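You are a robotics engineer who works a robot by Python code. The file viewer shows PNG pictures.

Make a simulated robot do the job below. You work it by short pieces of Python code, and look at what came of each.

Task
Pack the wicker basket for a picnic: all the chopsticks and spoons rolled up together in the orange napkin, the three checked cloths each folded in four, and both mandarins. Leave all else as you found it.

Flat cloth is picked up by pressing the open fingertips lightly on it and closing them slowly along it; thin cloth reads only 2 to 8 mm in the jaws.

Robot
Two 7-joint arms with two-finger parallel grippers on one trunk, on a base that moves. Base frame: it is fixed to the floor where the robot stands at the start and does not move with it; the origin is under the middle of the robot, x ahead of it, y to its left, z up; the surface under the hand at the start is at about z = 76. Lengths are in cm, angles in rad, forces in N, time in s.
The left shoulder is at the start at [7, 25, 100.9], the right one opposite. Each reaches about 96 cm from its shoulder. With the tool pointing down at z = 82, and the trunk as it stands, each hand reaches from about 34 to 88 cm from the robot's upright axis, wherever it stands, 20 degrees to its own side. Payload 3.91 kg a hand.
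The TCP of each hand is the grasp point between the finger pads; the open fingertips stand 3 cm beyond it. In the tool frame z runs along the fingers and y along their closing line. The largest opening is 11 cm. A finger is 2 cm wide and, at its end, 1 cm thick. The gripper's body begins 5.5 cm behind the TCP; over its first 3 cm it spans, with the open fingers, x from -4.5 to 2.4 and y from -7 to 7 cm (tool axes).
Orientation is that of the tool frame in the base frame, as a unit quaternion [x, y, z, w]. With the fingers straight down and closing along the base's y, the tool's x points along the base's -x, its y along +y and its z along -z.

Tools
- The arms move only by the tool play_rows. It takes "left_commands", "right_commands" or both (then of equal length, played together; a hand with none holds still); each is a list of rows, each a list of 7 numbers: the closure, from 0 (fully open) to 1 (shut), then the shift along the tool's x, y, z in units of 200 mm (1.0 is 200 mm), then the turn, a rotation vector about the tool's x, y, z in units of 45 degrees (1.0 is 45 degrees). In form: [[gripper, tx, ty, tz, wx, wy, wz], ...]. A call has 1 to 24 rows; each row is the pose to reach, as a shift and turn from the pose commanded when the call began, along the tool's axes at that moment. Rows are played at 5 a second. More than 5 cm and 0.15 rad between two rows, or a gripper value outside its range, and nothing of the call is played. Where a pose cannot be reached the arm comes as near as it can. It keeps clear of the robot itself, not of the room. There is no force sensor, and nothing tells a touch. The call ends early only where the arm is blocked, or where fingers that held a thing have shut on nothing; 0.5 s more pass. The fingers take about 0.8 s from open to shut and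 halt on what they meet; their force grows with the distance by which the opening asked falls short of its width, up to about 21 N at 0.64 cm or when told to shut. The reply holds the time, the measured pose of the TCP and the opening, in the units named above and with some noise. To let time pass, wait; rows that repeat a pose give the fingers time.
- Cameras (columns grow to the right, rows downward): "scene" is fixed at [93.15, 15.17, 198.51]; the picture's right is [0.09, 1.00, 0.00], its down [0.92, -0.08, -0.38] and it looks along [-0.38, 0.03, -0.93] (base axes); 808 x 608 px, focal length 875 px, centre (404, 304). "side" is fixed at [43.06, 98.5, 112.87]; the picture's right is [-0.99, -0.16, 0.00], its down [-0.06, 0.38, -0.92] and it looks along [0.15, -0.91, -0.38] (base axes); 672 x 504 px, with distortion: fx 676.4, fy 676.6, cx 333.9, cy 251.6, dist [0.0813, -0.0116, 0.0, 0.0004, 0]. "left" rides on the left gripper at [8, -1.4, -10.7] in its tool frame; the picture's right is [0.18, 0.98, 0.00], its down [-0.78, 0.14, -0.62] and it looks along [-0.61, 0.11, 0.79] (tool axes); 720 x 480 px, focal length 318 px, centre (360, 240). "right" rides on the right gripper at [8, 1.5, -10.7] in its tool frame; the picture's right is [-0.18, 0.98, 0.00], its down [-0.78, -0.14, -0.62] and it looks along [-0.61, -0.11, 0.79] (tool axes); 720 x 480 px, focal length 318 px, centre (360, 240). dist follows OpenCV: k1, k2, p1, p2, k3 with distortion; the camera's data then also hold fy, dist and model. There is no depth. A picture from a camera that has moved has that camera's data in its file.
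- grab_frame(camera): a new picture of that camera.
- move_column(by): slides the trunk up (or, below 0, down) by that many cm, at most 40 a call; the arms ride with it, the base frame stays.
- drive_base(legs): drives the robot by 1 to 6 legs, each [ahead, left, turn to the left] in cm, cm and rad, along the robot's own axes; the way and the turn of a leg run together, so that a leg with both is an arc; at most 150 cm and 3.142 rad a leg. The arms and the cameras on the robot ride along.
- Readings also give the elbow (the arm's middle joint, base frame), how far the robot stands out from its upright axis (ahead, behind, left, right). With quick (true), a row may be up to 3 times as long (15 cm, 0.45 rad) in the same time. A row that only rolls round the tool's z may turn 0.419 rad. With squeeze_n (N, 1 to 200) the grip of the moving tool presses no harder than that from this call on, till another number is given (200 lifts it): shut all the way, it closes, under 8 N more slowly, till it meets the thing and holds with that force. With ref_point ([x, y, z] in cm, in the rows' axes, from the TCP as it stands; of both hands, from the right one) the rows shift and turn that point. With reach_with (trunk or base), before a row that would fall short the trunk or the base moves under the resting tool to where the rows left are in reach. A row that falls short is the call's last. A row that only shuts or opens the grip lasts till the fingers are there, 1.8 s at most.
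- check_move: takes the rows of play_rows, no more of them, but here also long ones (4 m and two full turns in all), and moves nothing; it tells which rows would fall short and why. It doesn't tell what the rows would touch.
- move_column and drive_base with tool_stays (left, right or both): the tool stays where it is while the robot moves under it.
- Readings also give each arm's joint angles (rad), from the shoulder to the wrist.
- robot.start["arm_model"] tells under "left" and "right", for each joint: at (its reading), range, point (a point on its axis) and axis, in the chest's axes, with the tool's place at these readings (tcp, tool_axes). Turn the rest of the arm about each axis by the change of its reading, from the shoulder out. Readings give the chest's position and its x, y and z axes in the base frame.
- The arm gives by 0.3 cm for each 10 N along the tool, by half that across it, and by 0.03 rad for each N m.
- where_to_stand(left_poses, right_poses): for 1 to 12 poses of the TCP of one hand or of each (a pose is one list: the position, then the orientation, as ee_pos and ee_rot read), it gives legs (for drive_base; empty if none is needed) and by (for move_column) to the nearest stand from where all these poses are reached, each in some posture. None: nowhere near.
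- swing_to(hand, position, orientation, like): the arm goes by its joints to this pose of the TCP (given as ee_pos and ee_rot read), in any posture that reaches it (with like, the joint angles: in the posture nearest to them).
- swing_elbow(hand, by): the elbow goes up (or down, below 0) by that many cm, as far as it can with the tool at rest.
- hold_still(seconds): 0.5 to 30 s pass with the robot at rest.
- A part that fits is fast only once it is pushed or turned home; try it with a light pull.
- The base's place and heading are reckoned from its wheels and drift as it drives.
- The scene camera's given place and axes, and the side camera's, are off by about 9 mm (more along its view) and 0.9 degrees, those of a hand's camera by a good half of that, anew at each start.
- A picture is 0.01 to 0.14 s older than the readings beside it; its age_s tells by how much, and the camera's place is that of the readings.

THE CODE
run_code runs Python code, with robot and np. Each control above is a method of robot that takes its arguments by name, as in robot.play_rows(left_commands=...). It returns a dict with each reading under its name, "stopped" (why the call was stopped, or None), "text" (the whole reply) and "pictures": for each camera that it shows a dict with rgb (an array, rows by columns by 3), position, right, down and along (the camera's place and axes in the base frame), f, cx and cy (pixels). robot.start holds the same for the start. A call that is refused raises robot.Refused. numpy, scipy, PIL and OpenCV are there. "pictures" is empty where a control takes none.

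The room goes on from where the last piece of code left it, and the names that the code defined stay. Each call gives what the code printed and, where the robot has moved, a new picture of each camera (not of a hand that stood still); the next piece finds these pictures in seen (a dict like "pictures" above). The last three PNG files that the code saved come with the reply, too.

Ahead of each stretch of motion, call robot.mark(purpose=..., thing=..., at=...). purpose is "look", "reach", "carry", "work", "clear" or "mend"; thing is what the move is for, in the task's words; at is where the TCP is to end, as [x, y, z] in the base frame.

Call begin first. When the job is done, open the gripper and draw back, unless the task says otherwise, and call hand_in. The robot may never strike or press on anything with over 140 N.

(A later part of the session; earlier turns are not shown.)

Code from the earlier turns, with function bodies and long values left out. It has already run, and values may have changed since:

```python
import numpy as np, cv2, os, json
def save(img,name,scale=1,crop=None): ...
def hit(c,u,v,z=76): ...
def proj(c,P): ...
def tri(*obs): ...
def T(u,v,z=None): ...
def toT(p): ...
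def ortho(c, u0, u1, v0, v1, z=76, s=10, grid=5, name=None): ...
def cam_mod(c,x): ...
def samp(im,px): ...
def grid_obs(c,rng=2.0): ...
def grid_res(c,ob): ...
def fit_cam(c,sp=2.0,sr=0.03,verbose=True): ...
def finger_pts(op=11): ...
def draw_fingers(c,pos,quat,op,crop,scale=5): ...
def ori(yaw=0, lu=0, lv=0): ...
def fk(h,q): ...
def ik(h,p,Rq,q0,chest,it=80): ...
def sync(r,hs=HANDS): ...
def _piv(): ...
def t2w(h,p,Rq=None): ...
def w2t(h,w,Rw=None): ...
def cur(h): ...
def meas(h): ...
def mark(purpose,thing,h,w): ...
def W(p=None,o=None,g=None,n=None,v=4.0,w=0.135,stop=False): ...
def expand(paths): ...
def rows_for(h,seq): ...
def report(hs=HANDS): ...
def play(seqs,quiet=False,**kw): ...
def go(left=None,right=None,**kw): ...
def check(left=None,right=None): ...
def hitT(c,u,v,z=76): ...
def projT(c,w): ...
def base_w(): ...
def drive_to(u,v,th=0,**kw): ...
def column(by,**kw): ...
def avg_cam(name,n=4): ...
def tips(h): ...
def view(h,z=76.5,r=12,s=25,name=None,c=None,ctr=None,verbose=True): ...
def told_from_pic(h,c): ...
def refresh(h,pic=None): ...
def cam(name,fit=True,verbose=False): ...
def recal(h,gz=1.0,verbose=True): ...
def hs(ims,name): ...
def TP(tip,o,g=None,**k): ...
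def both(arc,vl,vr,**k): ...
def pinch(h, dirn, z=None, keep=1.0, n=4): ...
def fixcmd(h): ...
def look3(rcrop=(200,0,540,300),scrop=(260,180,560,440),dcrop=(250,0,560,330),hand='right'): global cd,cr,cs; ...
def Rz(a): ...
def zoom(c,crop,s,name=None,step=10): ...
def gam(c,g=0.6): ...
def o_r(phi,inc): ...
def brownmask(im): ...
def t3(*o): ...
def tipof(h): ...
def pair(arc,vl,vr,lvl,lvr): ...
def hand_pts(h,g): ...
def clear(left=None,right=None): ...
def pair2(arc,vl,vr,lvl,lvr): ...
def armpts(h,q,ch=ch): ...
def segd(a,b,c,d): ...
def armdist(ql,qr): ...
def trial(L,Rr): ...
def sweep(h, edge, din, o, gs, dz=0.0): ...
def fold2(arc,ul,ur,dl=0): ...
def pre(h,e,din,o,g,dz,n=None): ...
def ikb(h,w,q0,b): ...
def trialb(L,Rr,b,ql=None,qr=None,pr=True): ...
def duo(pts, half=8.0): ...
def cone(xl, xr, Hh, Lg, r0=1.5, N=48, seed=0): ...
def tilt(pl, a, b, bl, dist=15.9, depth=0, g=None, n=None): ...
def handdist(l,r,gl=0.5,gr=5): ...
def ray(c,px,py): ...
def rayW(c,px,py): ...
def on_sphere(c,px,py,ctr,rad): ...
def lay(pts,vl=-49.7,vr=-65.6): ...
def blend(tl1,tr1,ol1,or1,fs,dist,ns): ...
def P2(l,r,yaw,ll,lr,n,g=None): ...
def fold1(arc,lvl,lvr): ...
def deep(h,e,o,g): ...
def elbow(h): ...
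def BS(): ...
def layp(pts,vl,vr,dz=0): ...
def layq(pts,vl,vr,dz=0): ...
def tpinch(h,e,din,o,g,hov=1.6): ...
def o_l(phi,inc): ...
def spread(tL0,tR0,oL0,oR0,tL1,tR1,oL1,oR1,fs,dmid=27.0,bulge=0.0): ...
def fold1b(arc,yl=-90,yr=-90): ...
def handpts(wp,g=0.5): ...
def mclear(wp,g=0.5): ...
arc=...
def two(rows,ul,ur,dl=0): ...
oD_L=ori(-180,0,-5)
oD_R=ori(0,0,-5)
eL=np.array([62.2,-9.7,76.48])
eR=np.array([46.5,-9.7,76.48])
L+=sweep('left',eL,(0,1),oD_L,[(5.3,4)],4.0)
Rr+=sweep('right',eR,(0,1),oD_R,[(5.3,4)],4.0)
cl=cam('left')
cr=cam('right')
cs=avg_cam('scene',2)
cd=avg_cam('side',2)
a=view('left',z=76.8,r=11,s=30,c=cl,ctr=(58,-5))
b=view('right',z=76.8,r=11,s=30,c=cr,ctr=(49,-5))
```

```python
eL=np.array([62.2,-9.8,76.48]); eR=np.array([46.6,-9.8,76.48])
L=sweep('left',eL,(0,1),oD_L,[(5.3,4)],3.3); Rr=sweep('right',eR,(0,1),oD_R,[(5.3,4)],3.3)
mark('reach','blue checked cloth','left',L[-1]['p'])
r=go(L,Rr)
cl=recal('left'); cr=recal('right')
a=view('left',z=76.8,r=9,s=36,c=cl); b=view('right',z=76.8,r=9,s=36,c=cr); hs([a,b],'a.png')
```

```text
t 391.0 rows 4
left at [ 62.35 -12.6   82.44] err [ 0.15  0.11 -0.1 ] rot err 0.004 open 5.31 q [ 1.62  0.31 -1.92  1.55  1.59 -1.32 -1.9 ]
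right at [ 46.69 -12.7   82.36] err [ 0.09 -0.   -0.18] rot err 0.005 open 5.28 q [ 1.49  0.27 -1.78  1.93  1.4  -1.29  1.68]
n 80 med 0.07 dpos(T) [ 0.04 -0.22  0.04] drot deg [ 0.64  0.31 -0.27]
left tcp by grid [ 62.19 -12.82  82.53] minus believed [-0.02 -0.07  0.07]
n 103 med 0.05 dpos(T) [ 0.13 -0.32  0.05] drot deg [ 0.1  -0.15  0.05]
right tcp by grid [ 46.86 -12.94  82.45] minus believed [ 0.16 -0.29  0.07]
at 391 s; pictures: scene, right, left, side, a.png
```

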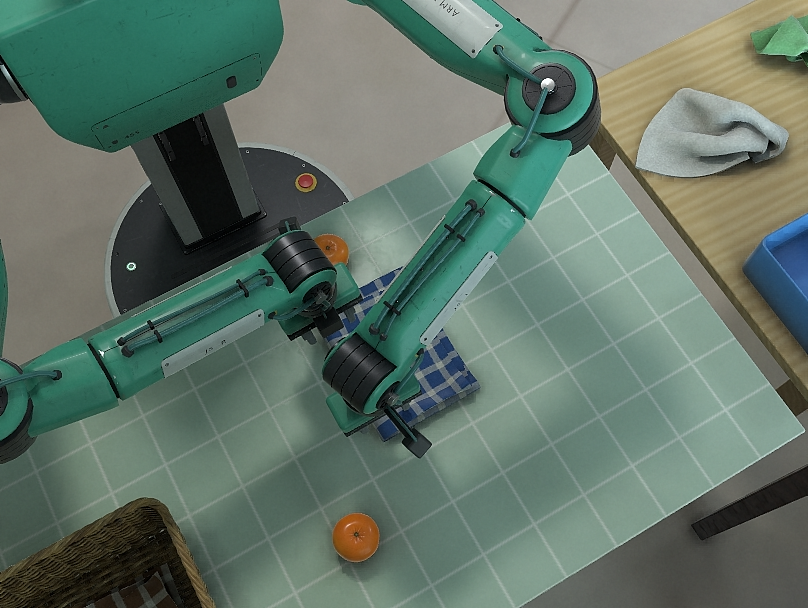

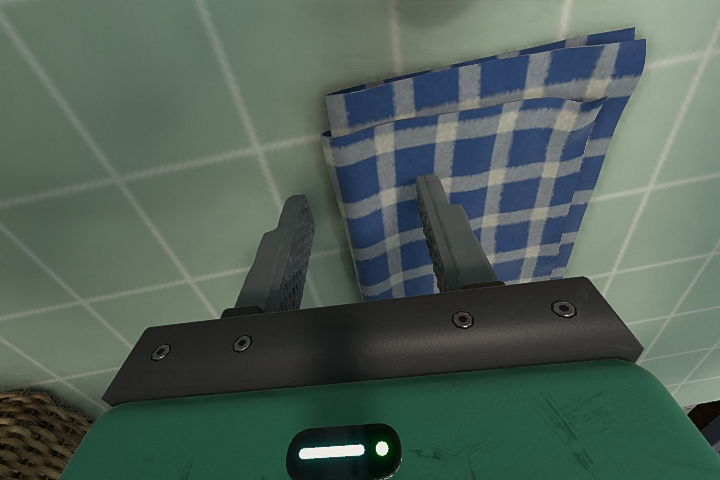

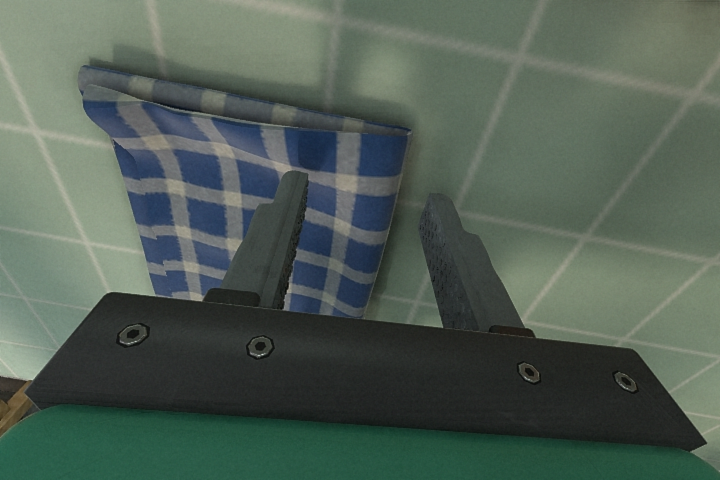

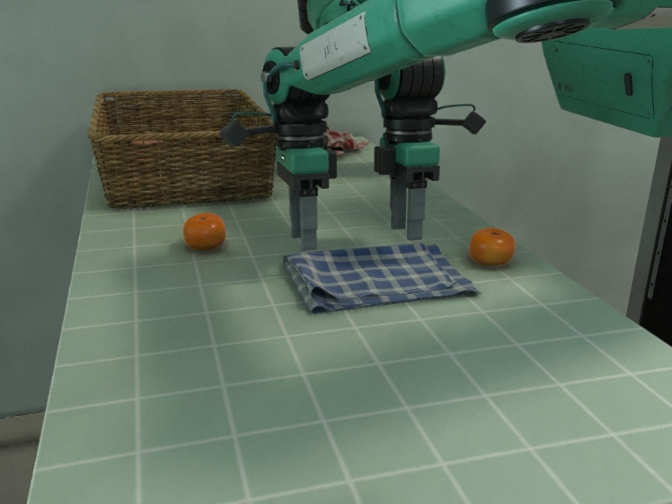

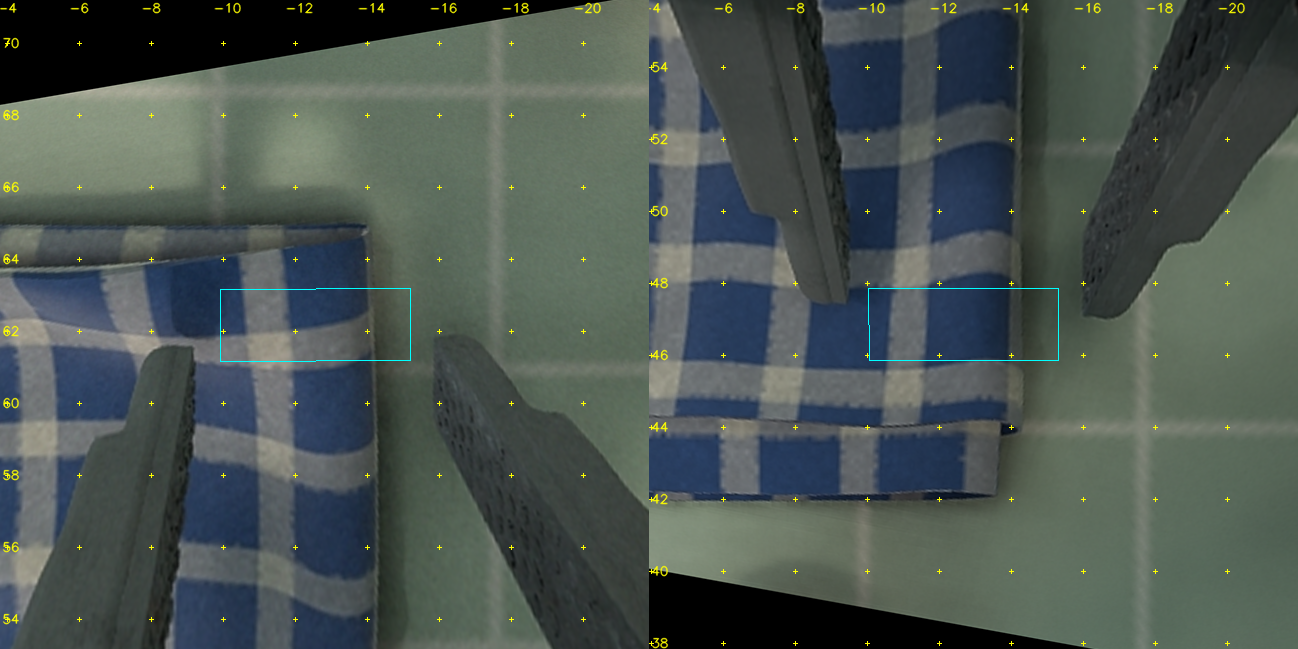

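```python
eL=np.array([62.1,-9.55,76.48]); eR=np.array([46.6,-9.7,76.48])
L=deep('left',eL,oD_L,5.3); Rr=deep('right',eR,oD_R,5.3)
L[0]['n']=1; Rr[0]['n']=1
mark('reach','blue checked cloth','left',L[-1]['p'])
r=go(L,Rr)
cl=avg_cam('left',2); cr=avg_cam('right',2); cd=avg_cam('side',2)
hs([zoom(cl,(260,90,480,310),3),zoom(cr,(250,90,470,310),3)],'a.png')
zoom(cd,(220,130,540,350),4,'b.png',step=20)
print(tipof('left'),tipof('right'))
```

```text
t 394.4 rows 15
left at [ 62.25 -10.    80.28] err [ 0.15  0.03 -0.07] rot err 0.007 open 0.4 q [ 1.59  0.36 -1.93  1.57  1.55 -1.3  -1.93]
right at [ 46.69 -10.23  80.21] err [ 0.09 -0.04 -0.14] rot err 0.005 open 1.12 q [ 1.44  0.2  -1.79  1.86  1.35 -1.29  1.7 ]
[62.1  -9.77 77.36] [46.6  -9.92 77.36]
at 394 s; pictures: scene, right, left, side, a.png, b.png
```

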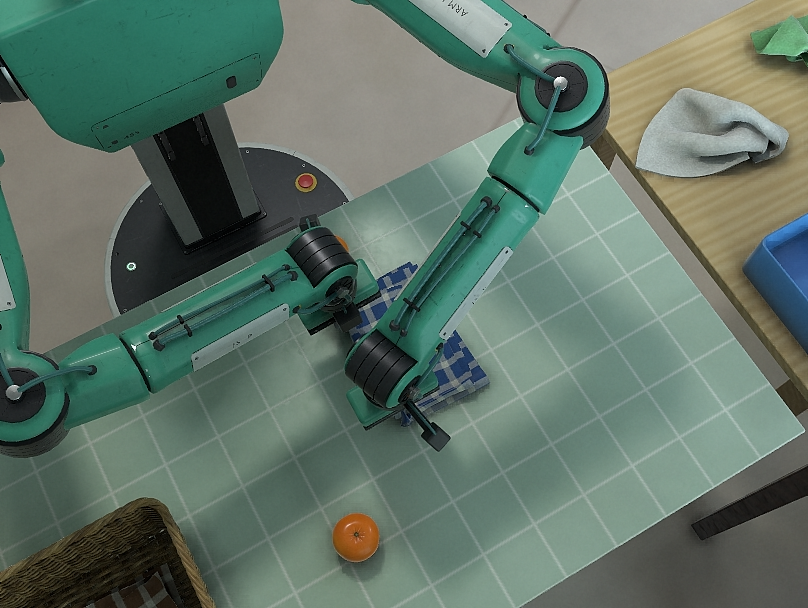

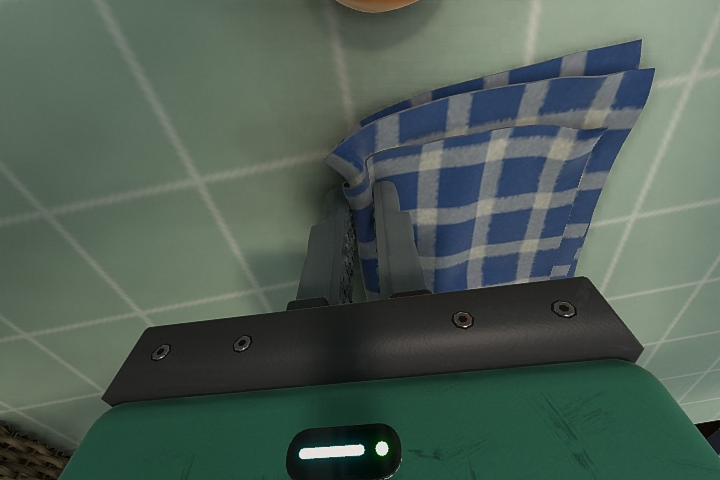

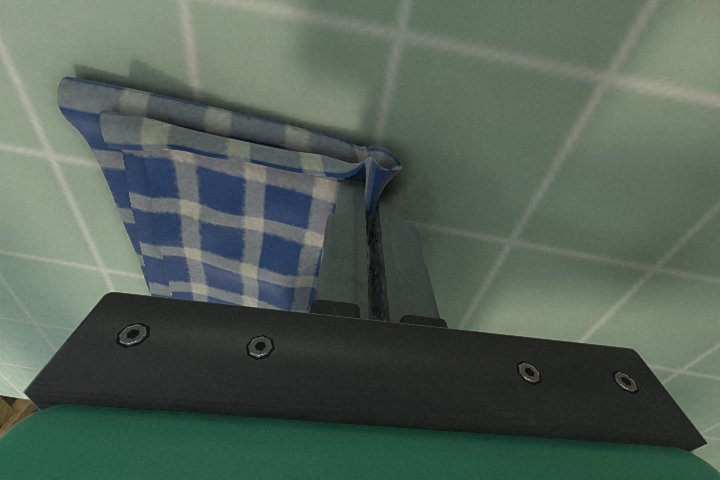

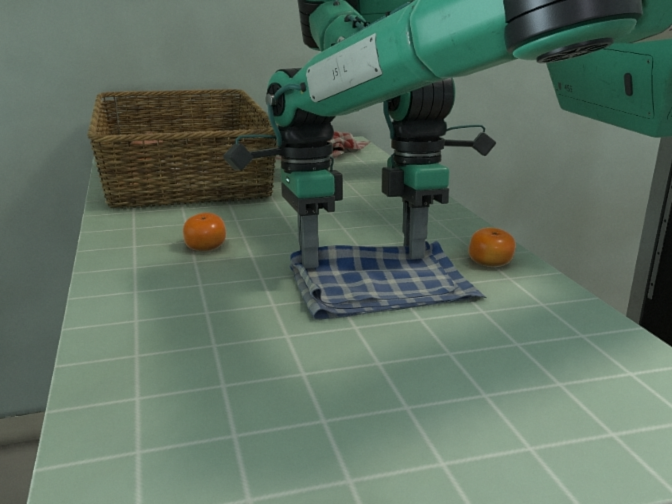

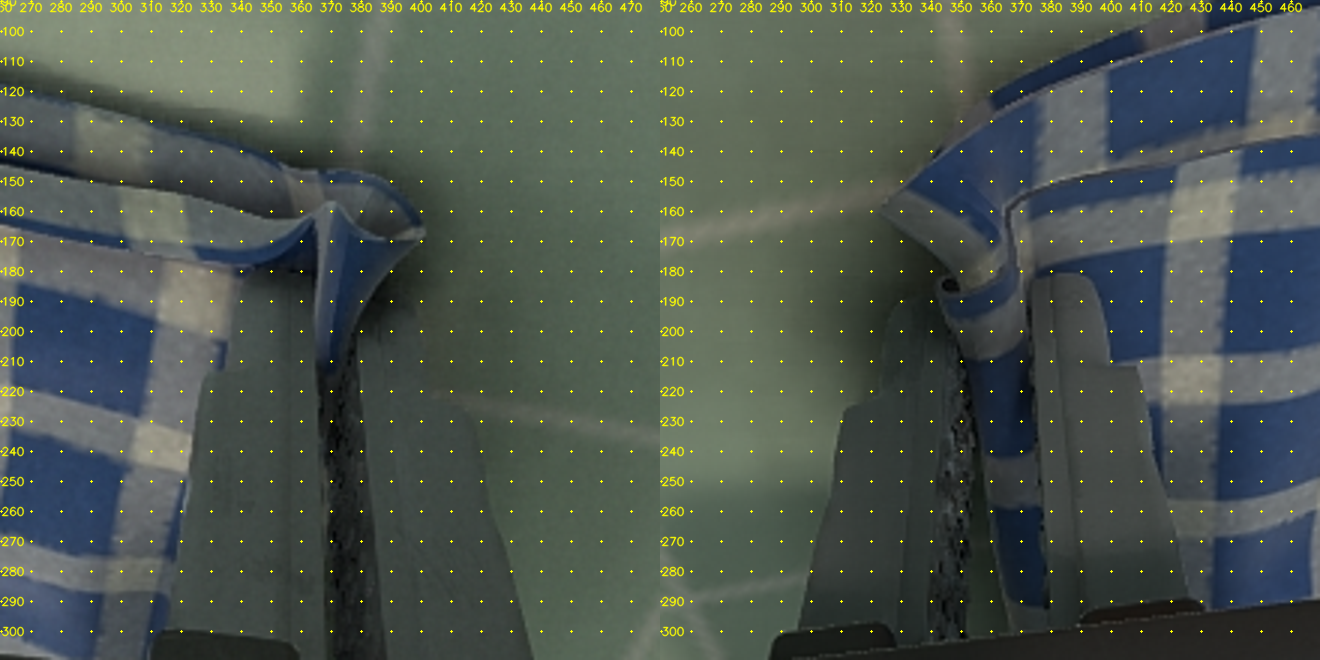

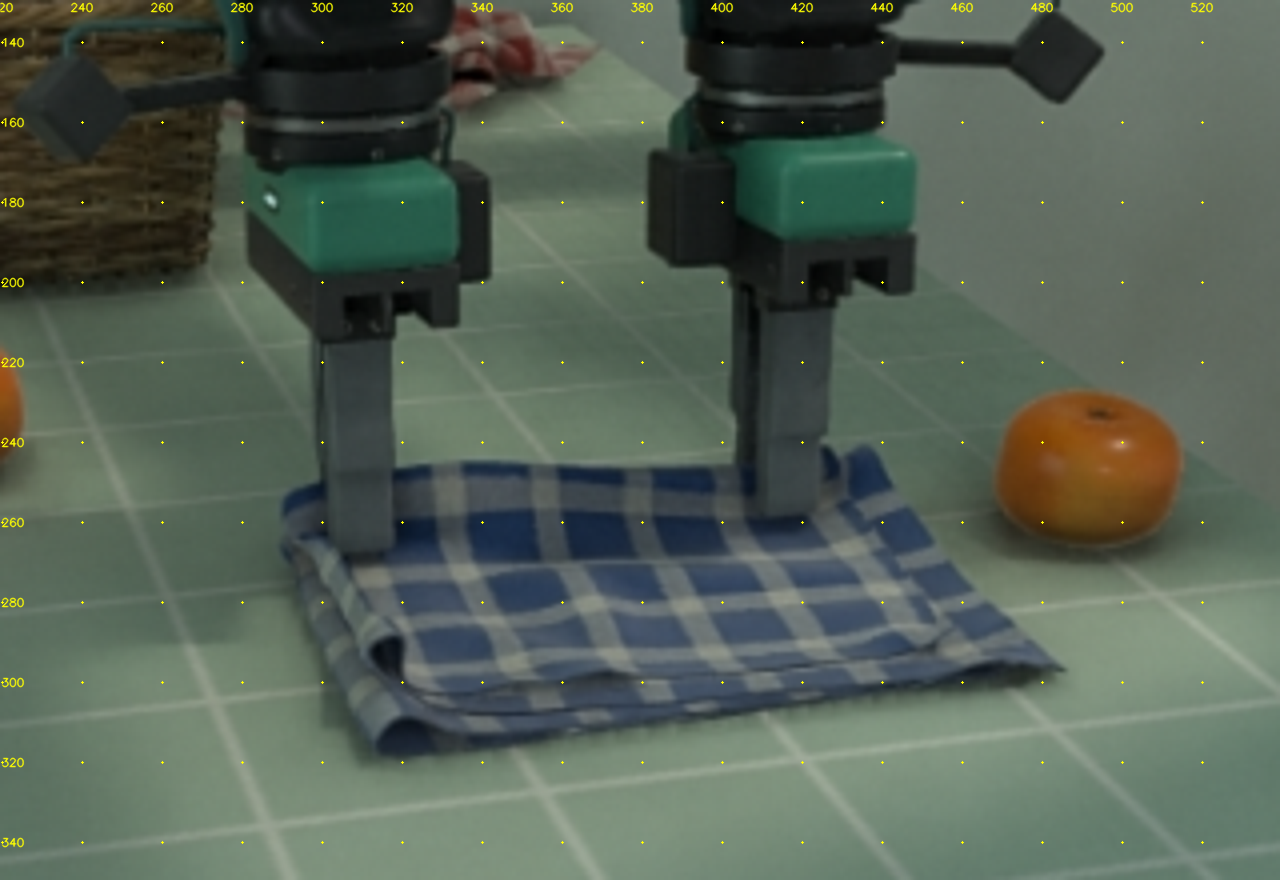

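```python
cl=avg_cam('left',4); cr=avg_cam('right',4); cd=avg_cam('side',4)
a=view('left',z=76.8,r=11,s=30,c=cl,ctr=(58,-5)); b=view('right',z=76.8,r=11,s=30,c=cr,ctr=(49,-5)); hs([a,b],'a.png')
g=dict(cr); g['rgb']=gam(cr) if isinstance(gam(cr),np.ndarray) else gam(cr)['rgb']
zoom(g,(300,110,420,310),6,'b.png')
zoom(cd,(380,220,500,310),10,'c.png')
```

```text
at 394 s; pictures: a.png, b.png, c.png
```

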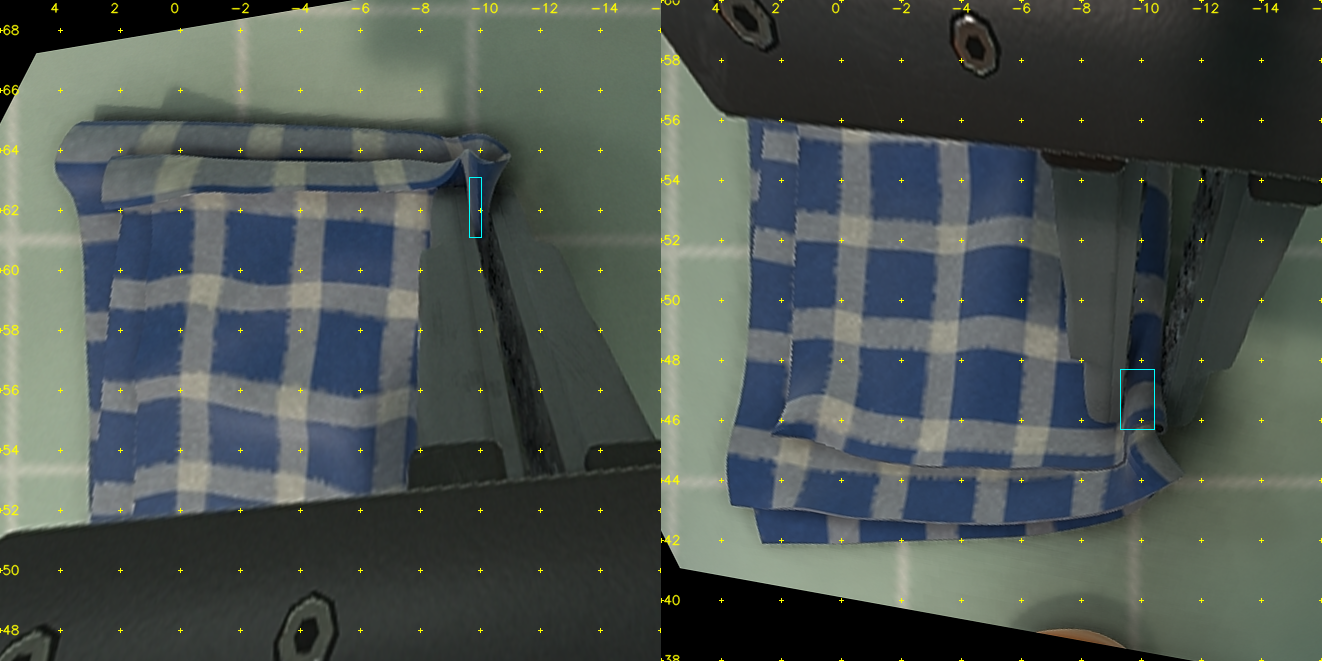

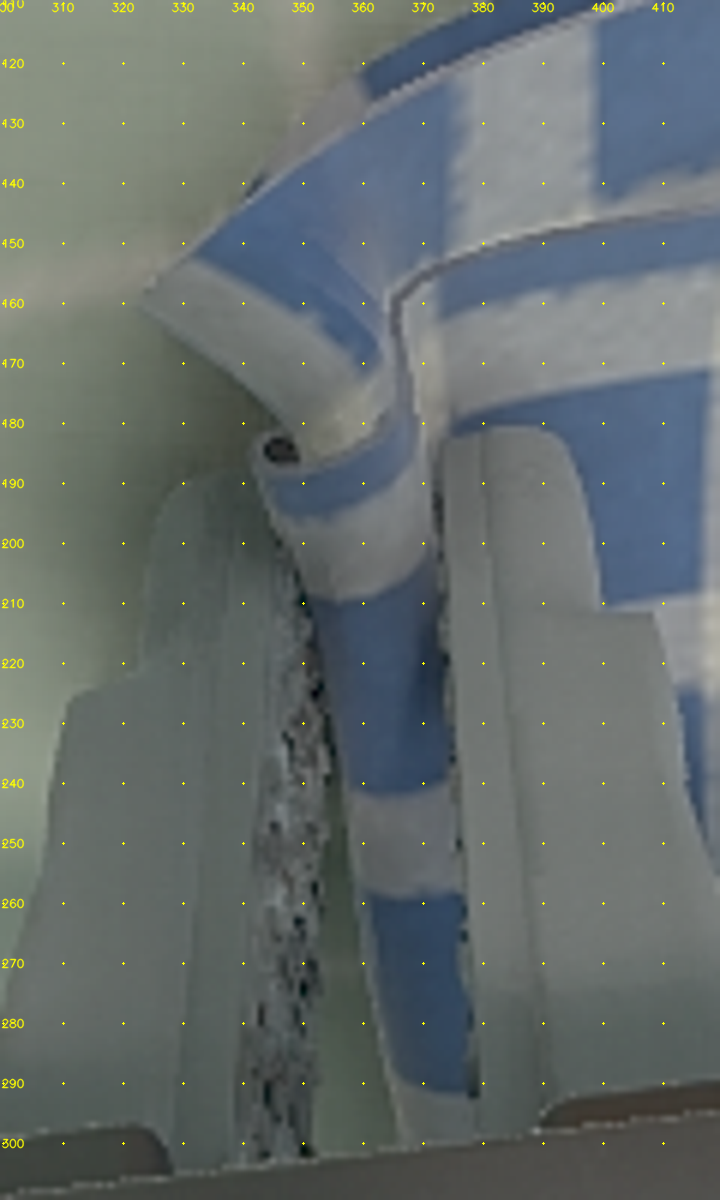

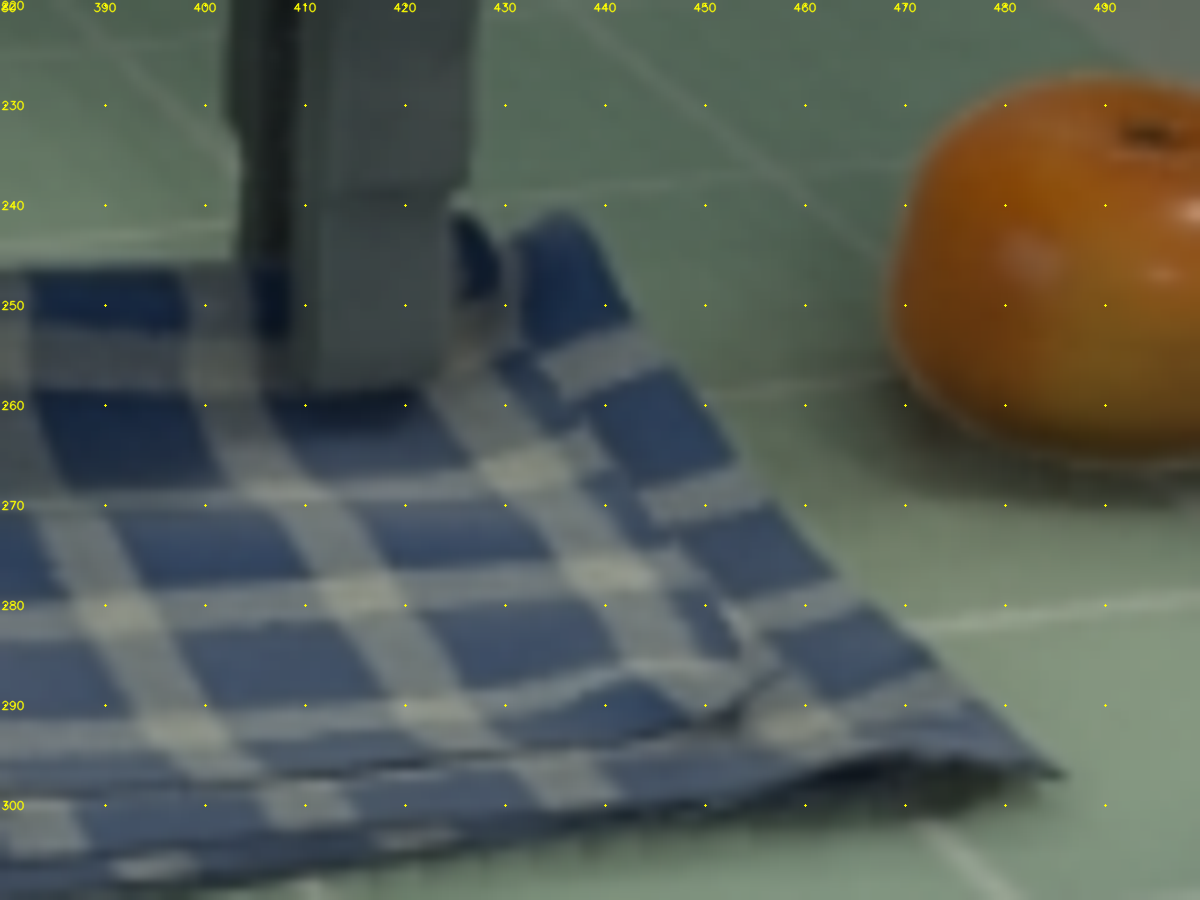

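```python
oE_L=ori(-180,0,-3); oE_R=ori(0,0,-3)
eL2=np.array([62.1,-7.7,76.3]); eR2=np.array([46.8,-7.7,76.3])
L=sweep('left',eL,(0,1),oD_L,[(4.6,3)],1.0)+sweep('left',eL2,(0,1),oE_L,[(5.6,2)],2.4)
Rr=sweep('right',eR,(0,1),oD_R,[(4.6,3)],1.0)+sweep('right',eR2,(0,1),oE_R,[(5.6,2)],2.4)
mark('mend','blue checked cloth','left',L[-1]['p'])
r=go(L,Rr)
cl=recal('left'); cr=recal('right'); cd=avg_cam('side',2)
a=view('left',z=76.8,r=11,s=30,c=cl,ctr=(58,-5)); b=view('right',z=76.8,r=11,s=30,c=cr,ctr=(49,-5)); hs([a,b],'a.png')
zoom(cd,(220,130,540,350),4,'b.png',step=20)
```

```text
t 395.9 rows 5
left at [ 62.28 -10.66  81.56] err [ 0.18 -0.    0.01] rot err 0.003 open 5.58 q [ 1.61  0.37 -1.92  1.59  1.58 -1.28 -1.93]
right at [ 46.86 -10.73  81.38] err [ 0.06 -0.07 -0.17] rot err 0.005 open 5.61 q [ 1.47  0.19 -1.79  1.86  1.4  -1.32  1.69]
n 62 med 0.06 dpos(T) [ 0.06 -0.08 -0.05] drot deg [ 0.59  0.29 -0.31]
left tcp by grid [ 62.12 -10.72  81.57] minus believed [-0.    0.06 -0.02]
n 96 med 0.05 dpos(T) [-0.05  0.07 -0.05] drot deg [ 0.09 -0.12  0.01]
right tcp by grid [ 46.88 -10.61  81.38] minus believed [-0.03  0.09 -0.03]
at 396 s; pictures: scene, right, left, side, a.png, b.png
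```

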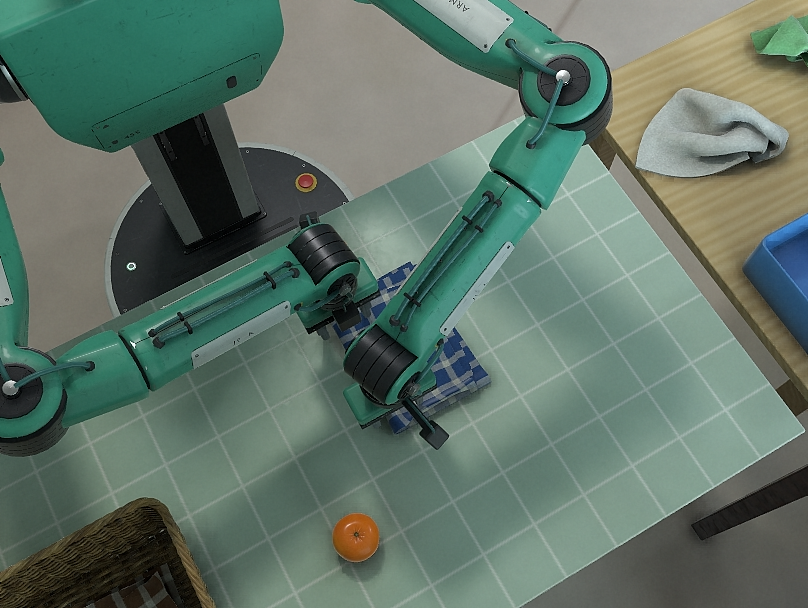

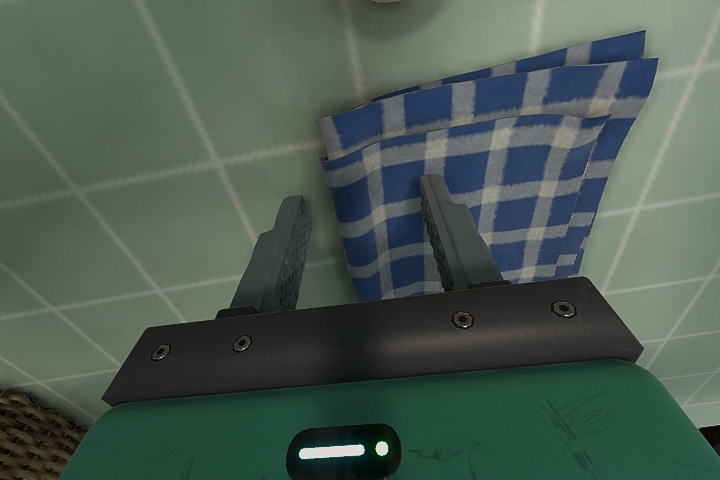

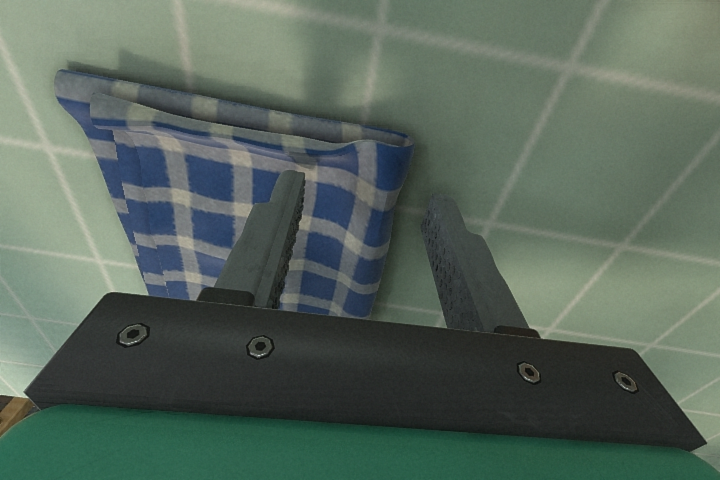

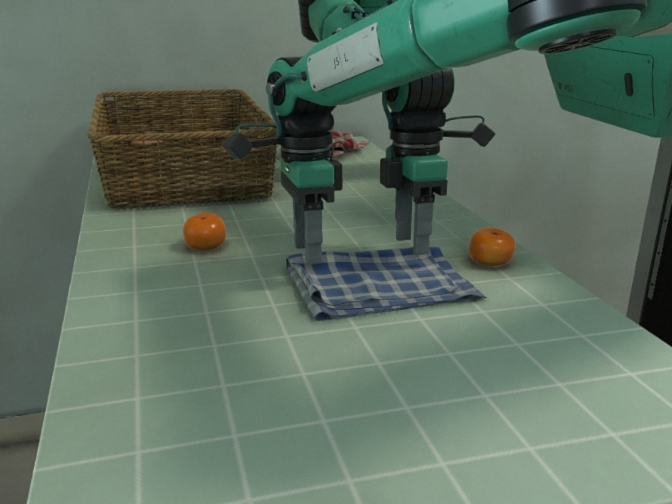

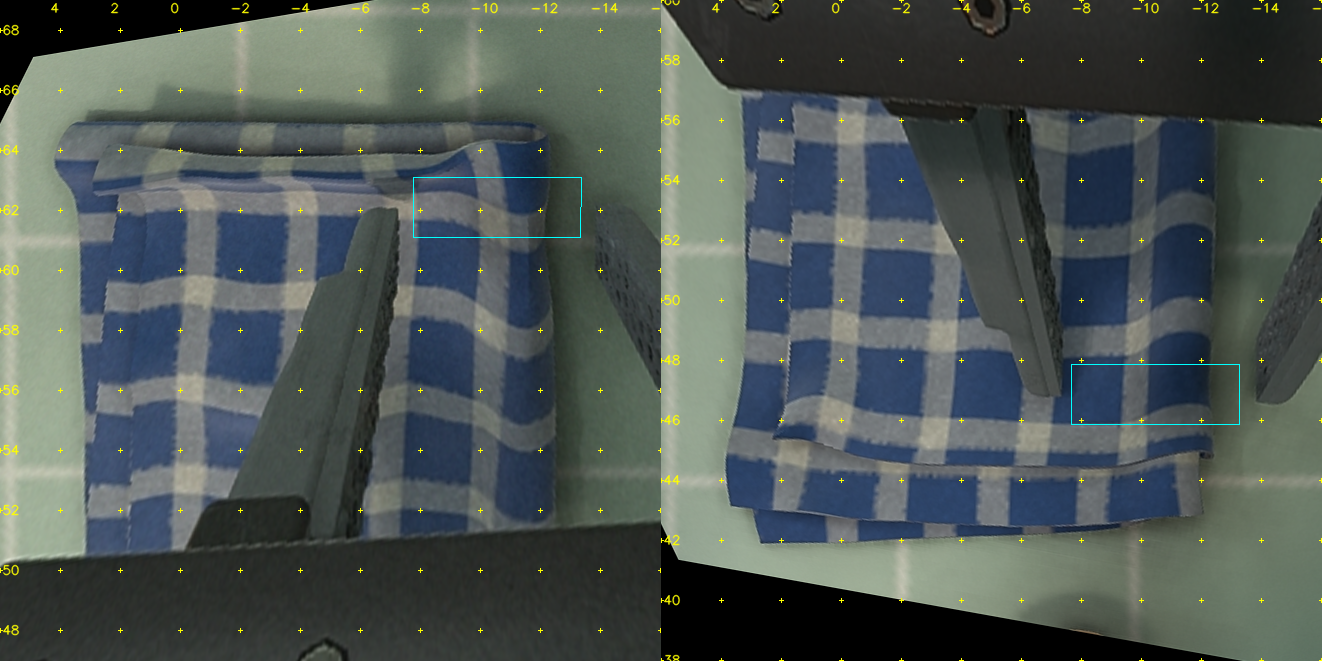

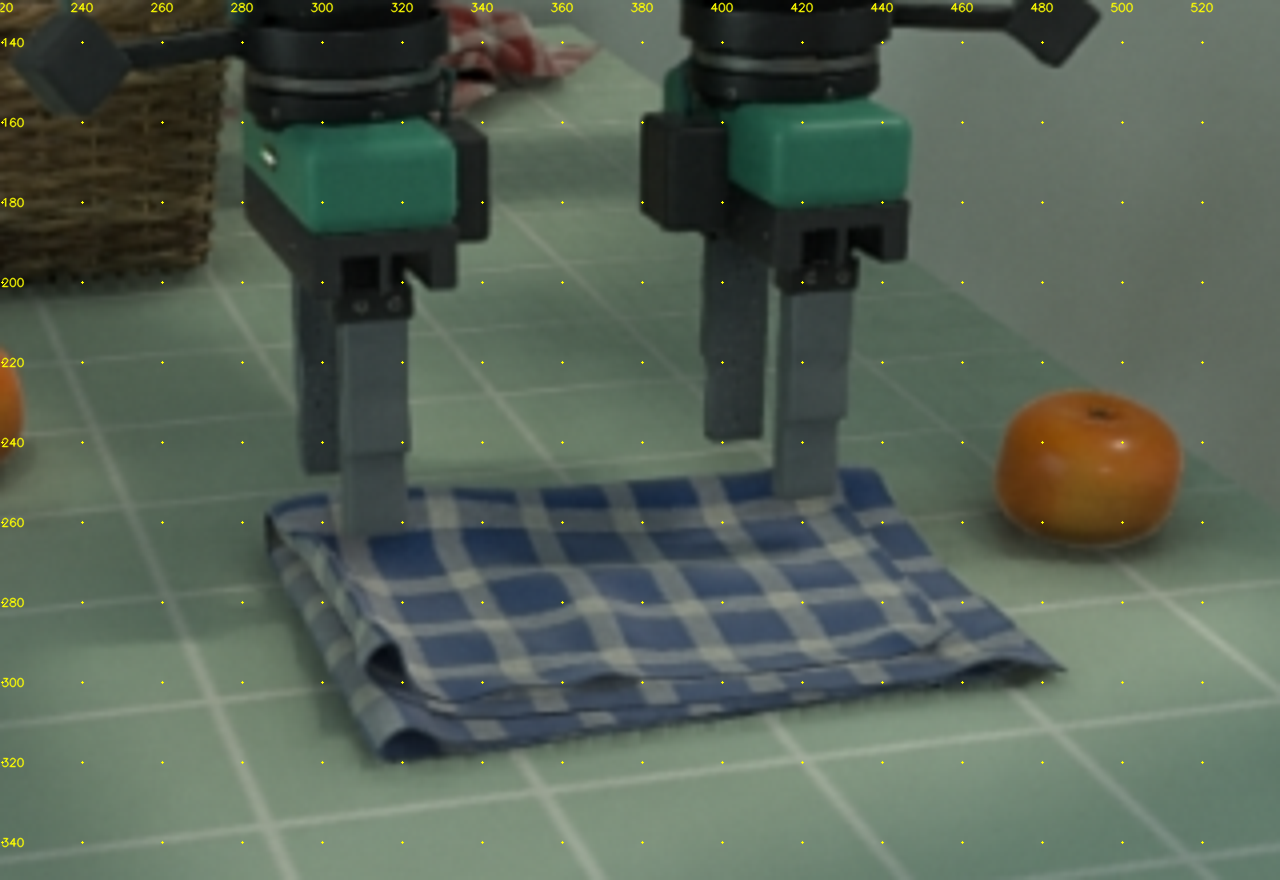

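```python
oE_L=ori(-180,0,-2.5); oE_R=ori(0,0,-2.5)
eL2=np.array([61.9,-7.3,76.25]); eR2=np.array([47.0,-7.3,76.28])
eL2[0]=62.2
L=deep('left',eL2,oE_L,5.6)[1:]; Rr=deep('right',eR2,oE_R,5.6)[1:]
L[0]['n']=3; Rr[0]['n']=3
mark('mend','blue checked cloth','left',L[-1]['p'])
r=go(L,Rr)
cl=avg_cam('left',2); cr=avg_cam('right',2); cd=avg_cam('side',2)
hs([zoom(cl,(260,90,480,310),3),zoom(cr,(250,90,470,310),3)],'a.png')
zoom(cd,(220,130,540,350),4,'b.png',step=20)
print(tipof('left'),tipof('right'))
```

```text
t 399.2 rows 15
left at [62.35 -7.61 80.09] err [ 0.15  0.05 -0.05] rot err 0.004 open 0.99 q [ 1.6   0.43 -1.94  1.61  1.56 -1.25 -1.97]
right at [47.13 -7.67 79.99] err [ 0.13 -0.01 -0.18] rot err 0.003 open 0.66 q [ 1.45  0.12 -1.8   1.77  1.39 -1.32  1.69]
[62.2  -7.52 77.14] [47.   -7.52 77.17]
at 399 s; pictures: scene, right, left, side, a.png, b.png
```

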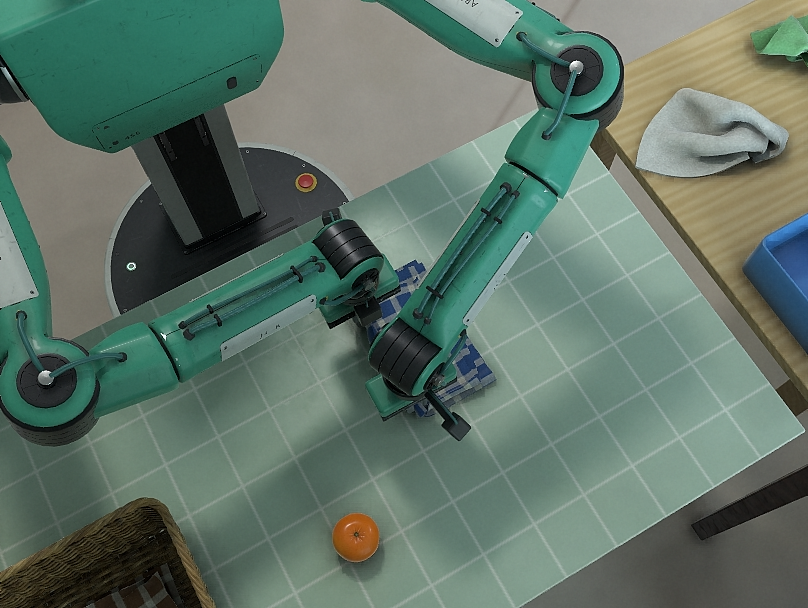

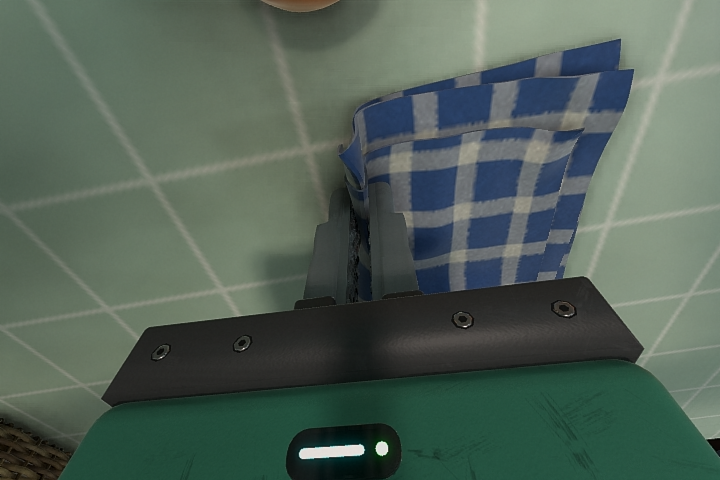

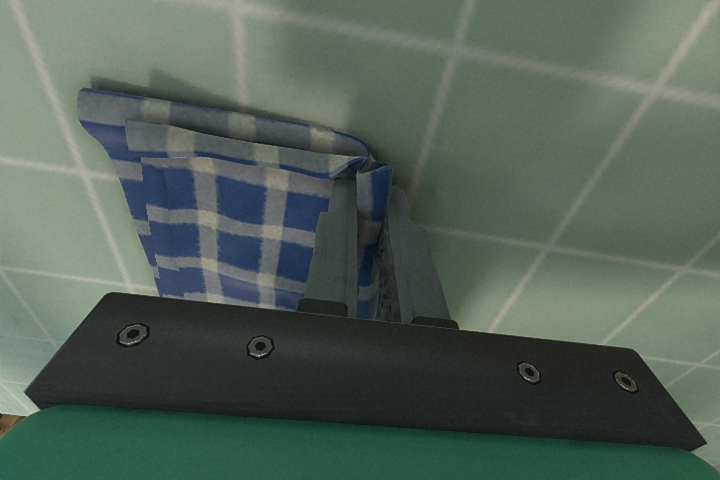

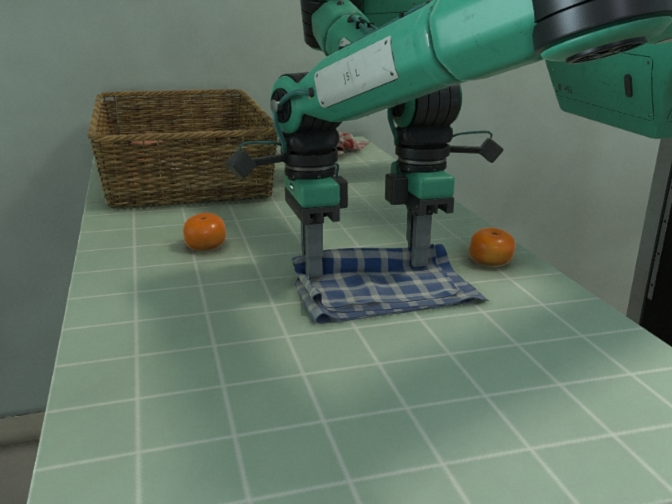

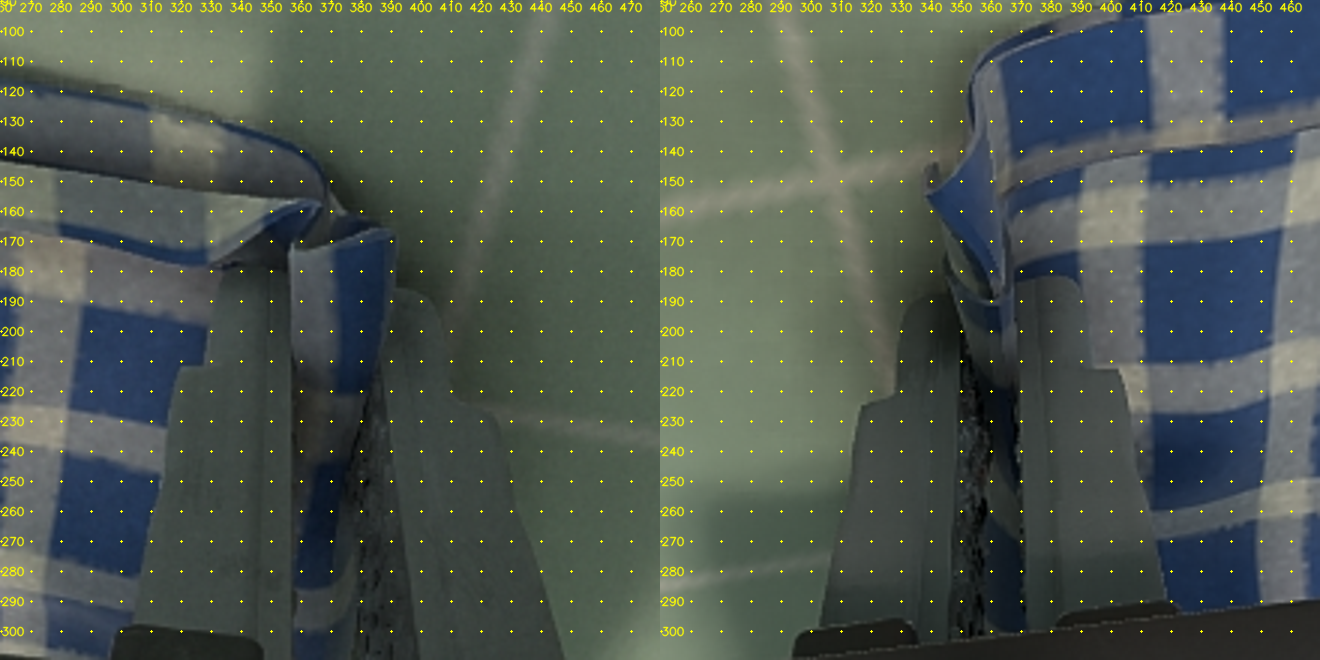

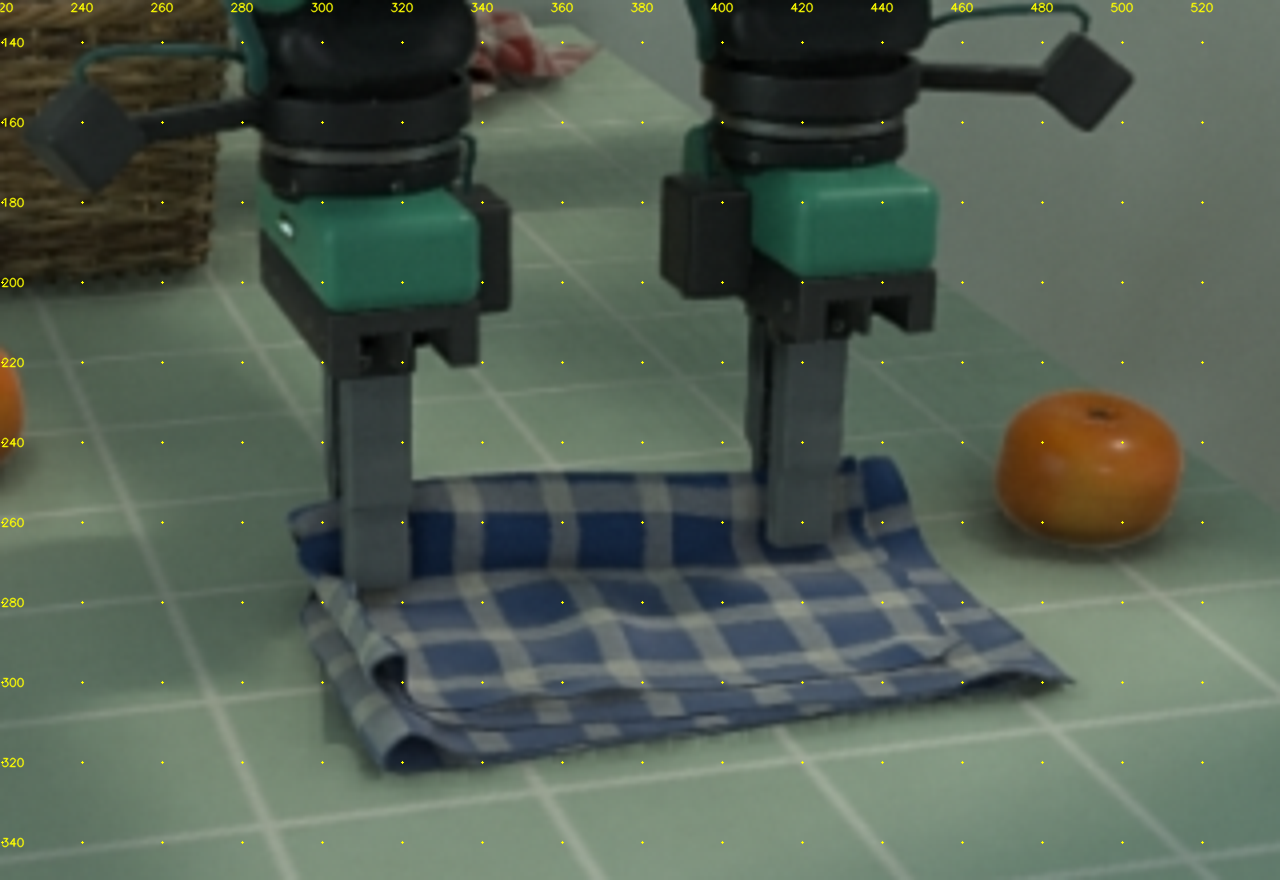

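```python
L,Rr=duo([(54.6,-6.8,79.5,0,2,2),(54.6,-5.2,83.5,0,1,3),(54.6,-4.6,87.5,0,0,3),(54.8,-6,91.5,4,0,3)],half=7.5)
trialb(L,Rr,BS())
mark('carry','blue checked cloth','left',L[-1]['p'])
r=go(L,Rr)
cl=avg_cam('left',2); cr=avg_cam('right',2); cd=avg_cam('side',2)
hs([zoom(cl,(260,90,480,310),3),zoom(cr,(250,90,470,310),3)],'a.png')
zoom(cd,(220,110,540,330),4,'b.png',step=20)
```

```text
[62. -7. 82.] eL 0.0 eR 0.0 d 13.5 q2,q4 L [0.49 1.63] R [0.11 1.77] elb [ 46.  25. 108.] [ 49. -44. 107.]
   [62. -5. 86.] eL 0.0 eR 0.0 d 13.3 q2,q4 L [0.54 1.68] R [0.06 1.75] elb [ 45.  27. 111.] [ 50. -42. 111.]
   [62. -5. 90.] eL 0.0 eR 0.0 d 13.2 q2,q4 L [0.57 1.7 ] R [0.03 1.74] elb [ 45.  28. 113.] [ 50. -41. 115.]
   [62. -5. 94.] eL 0.0 eR 0.0 d 13.7 q2,q4 L [0.55 1.69] R [0.08 1.78] elb [ 45.  27. 116.] [ 49. -43. 118.]
t 401.8 rows 11
left at [62.44 -5.46 94.48] err [ 0.16  0.02 -0.02] rot err 0.004 open 0.99 q [ 1.78  0.54 -1.81  1.69  1.73 -1.42 -1.96]
right at [47.39 -6.54 94.36] err [ 0.07 -0.02 -0.14] rot err 0.002 open 0.66 q [ 1.64  0.09 -1.61  1.78  1.62 -1.52  1.62]
at 402 s; pictures: scene, right, left, side, a.png, b.png
```

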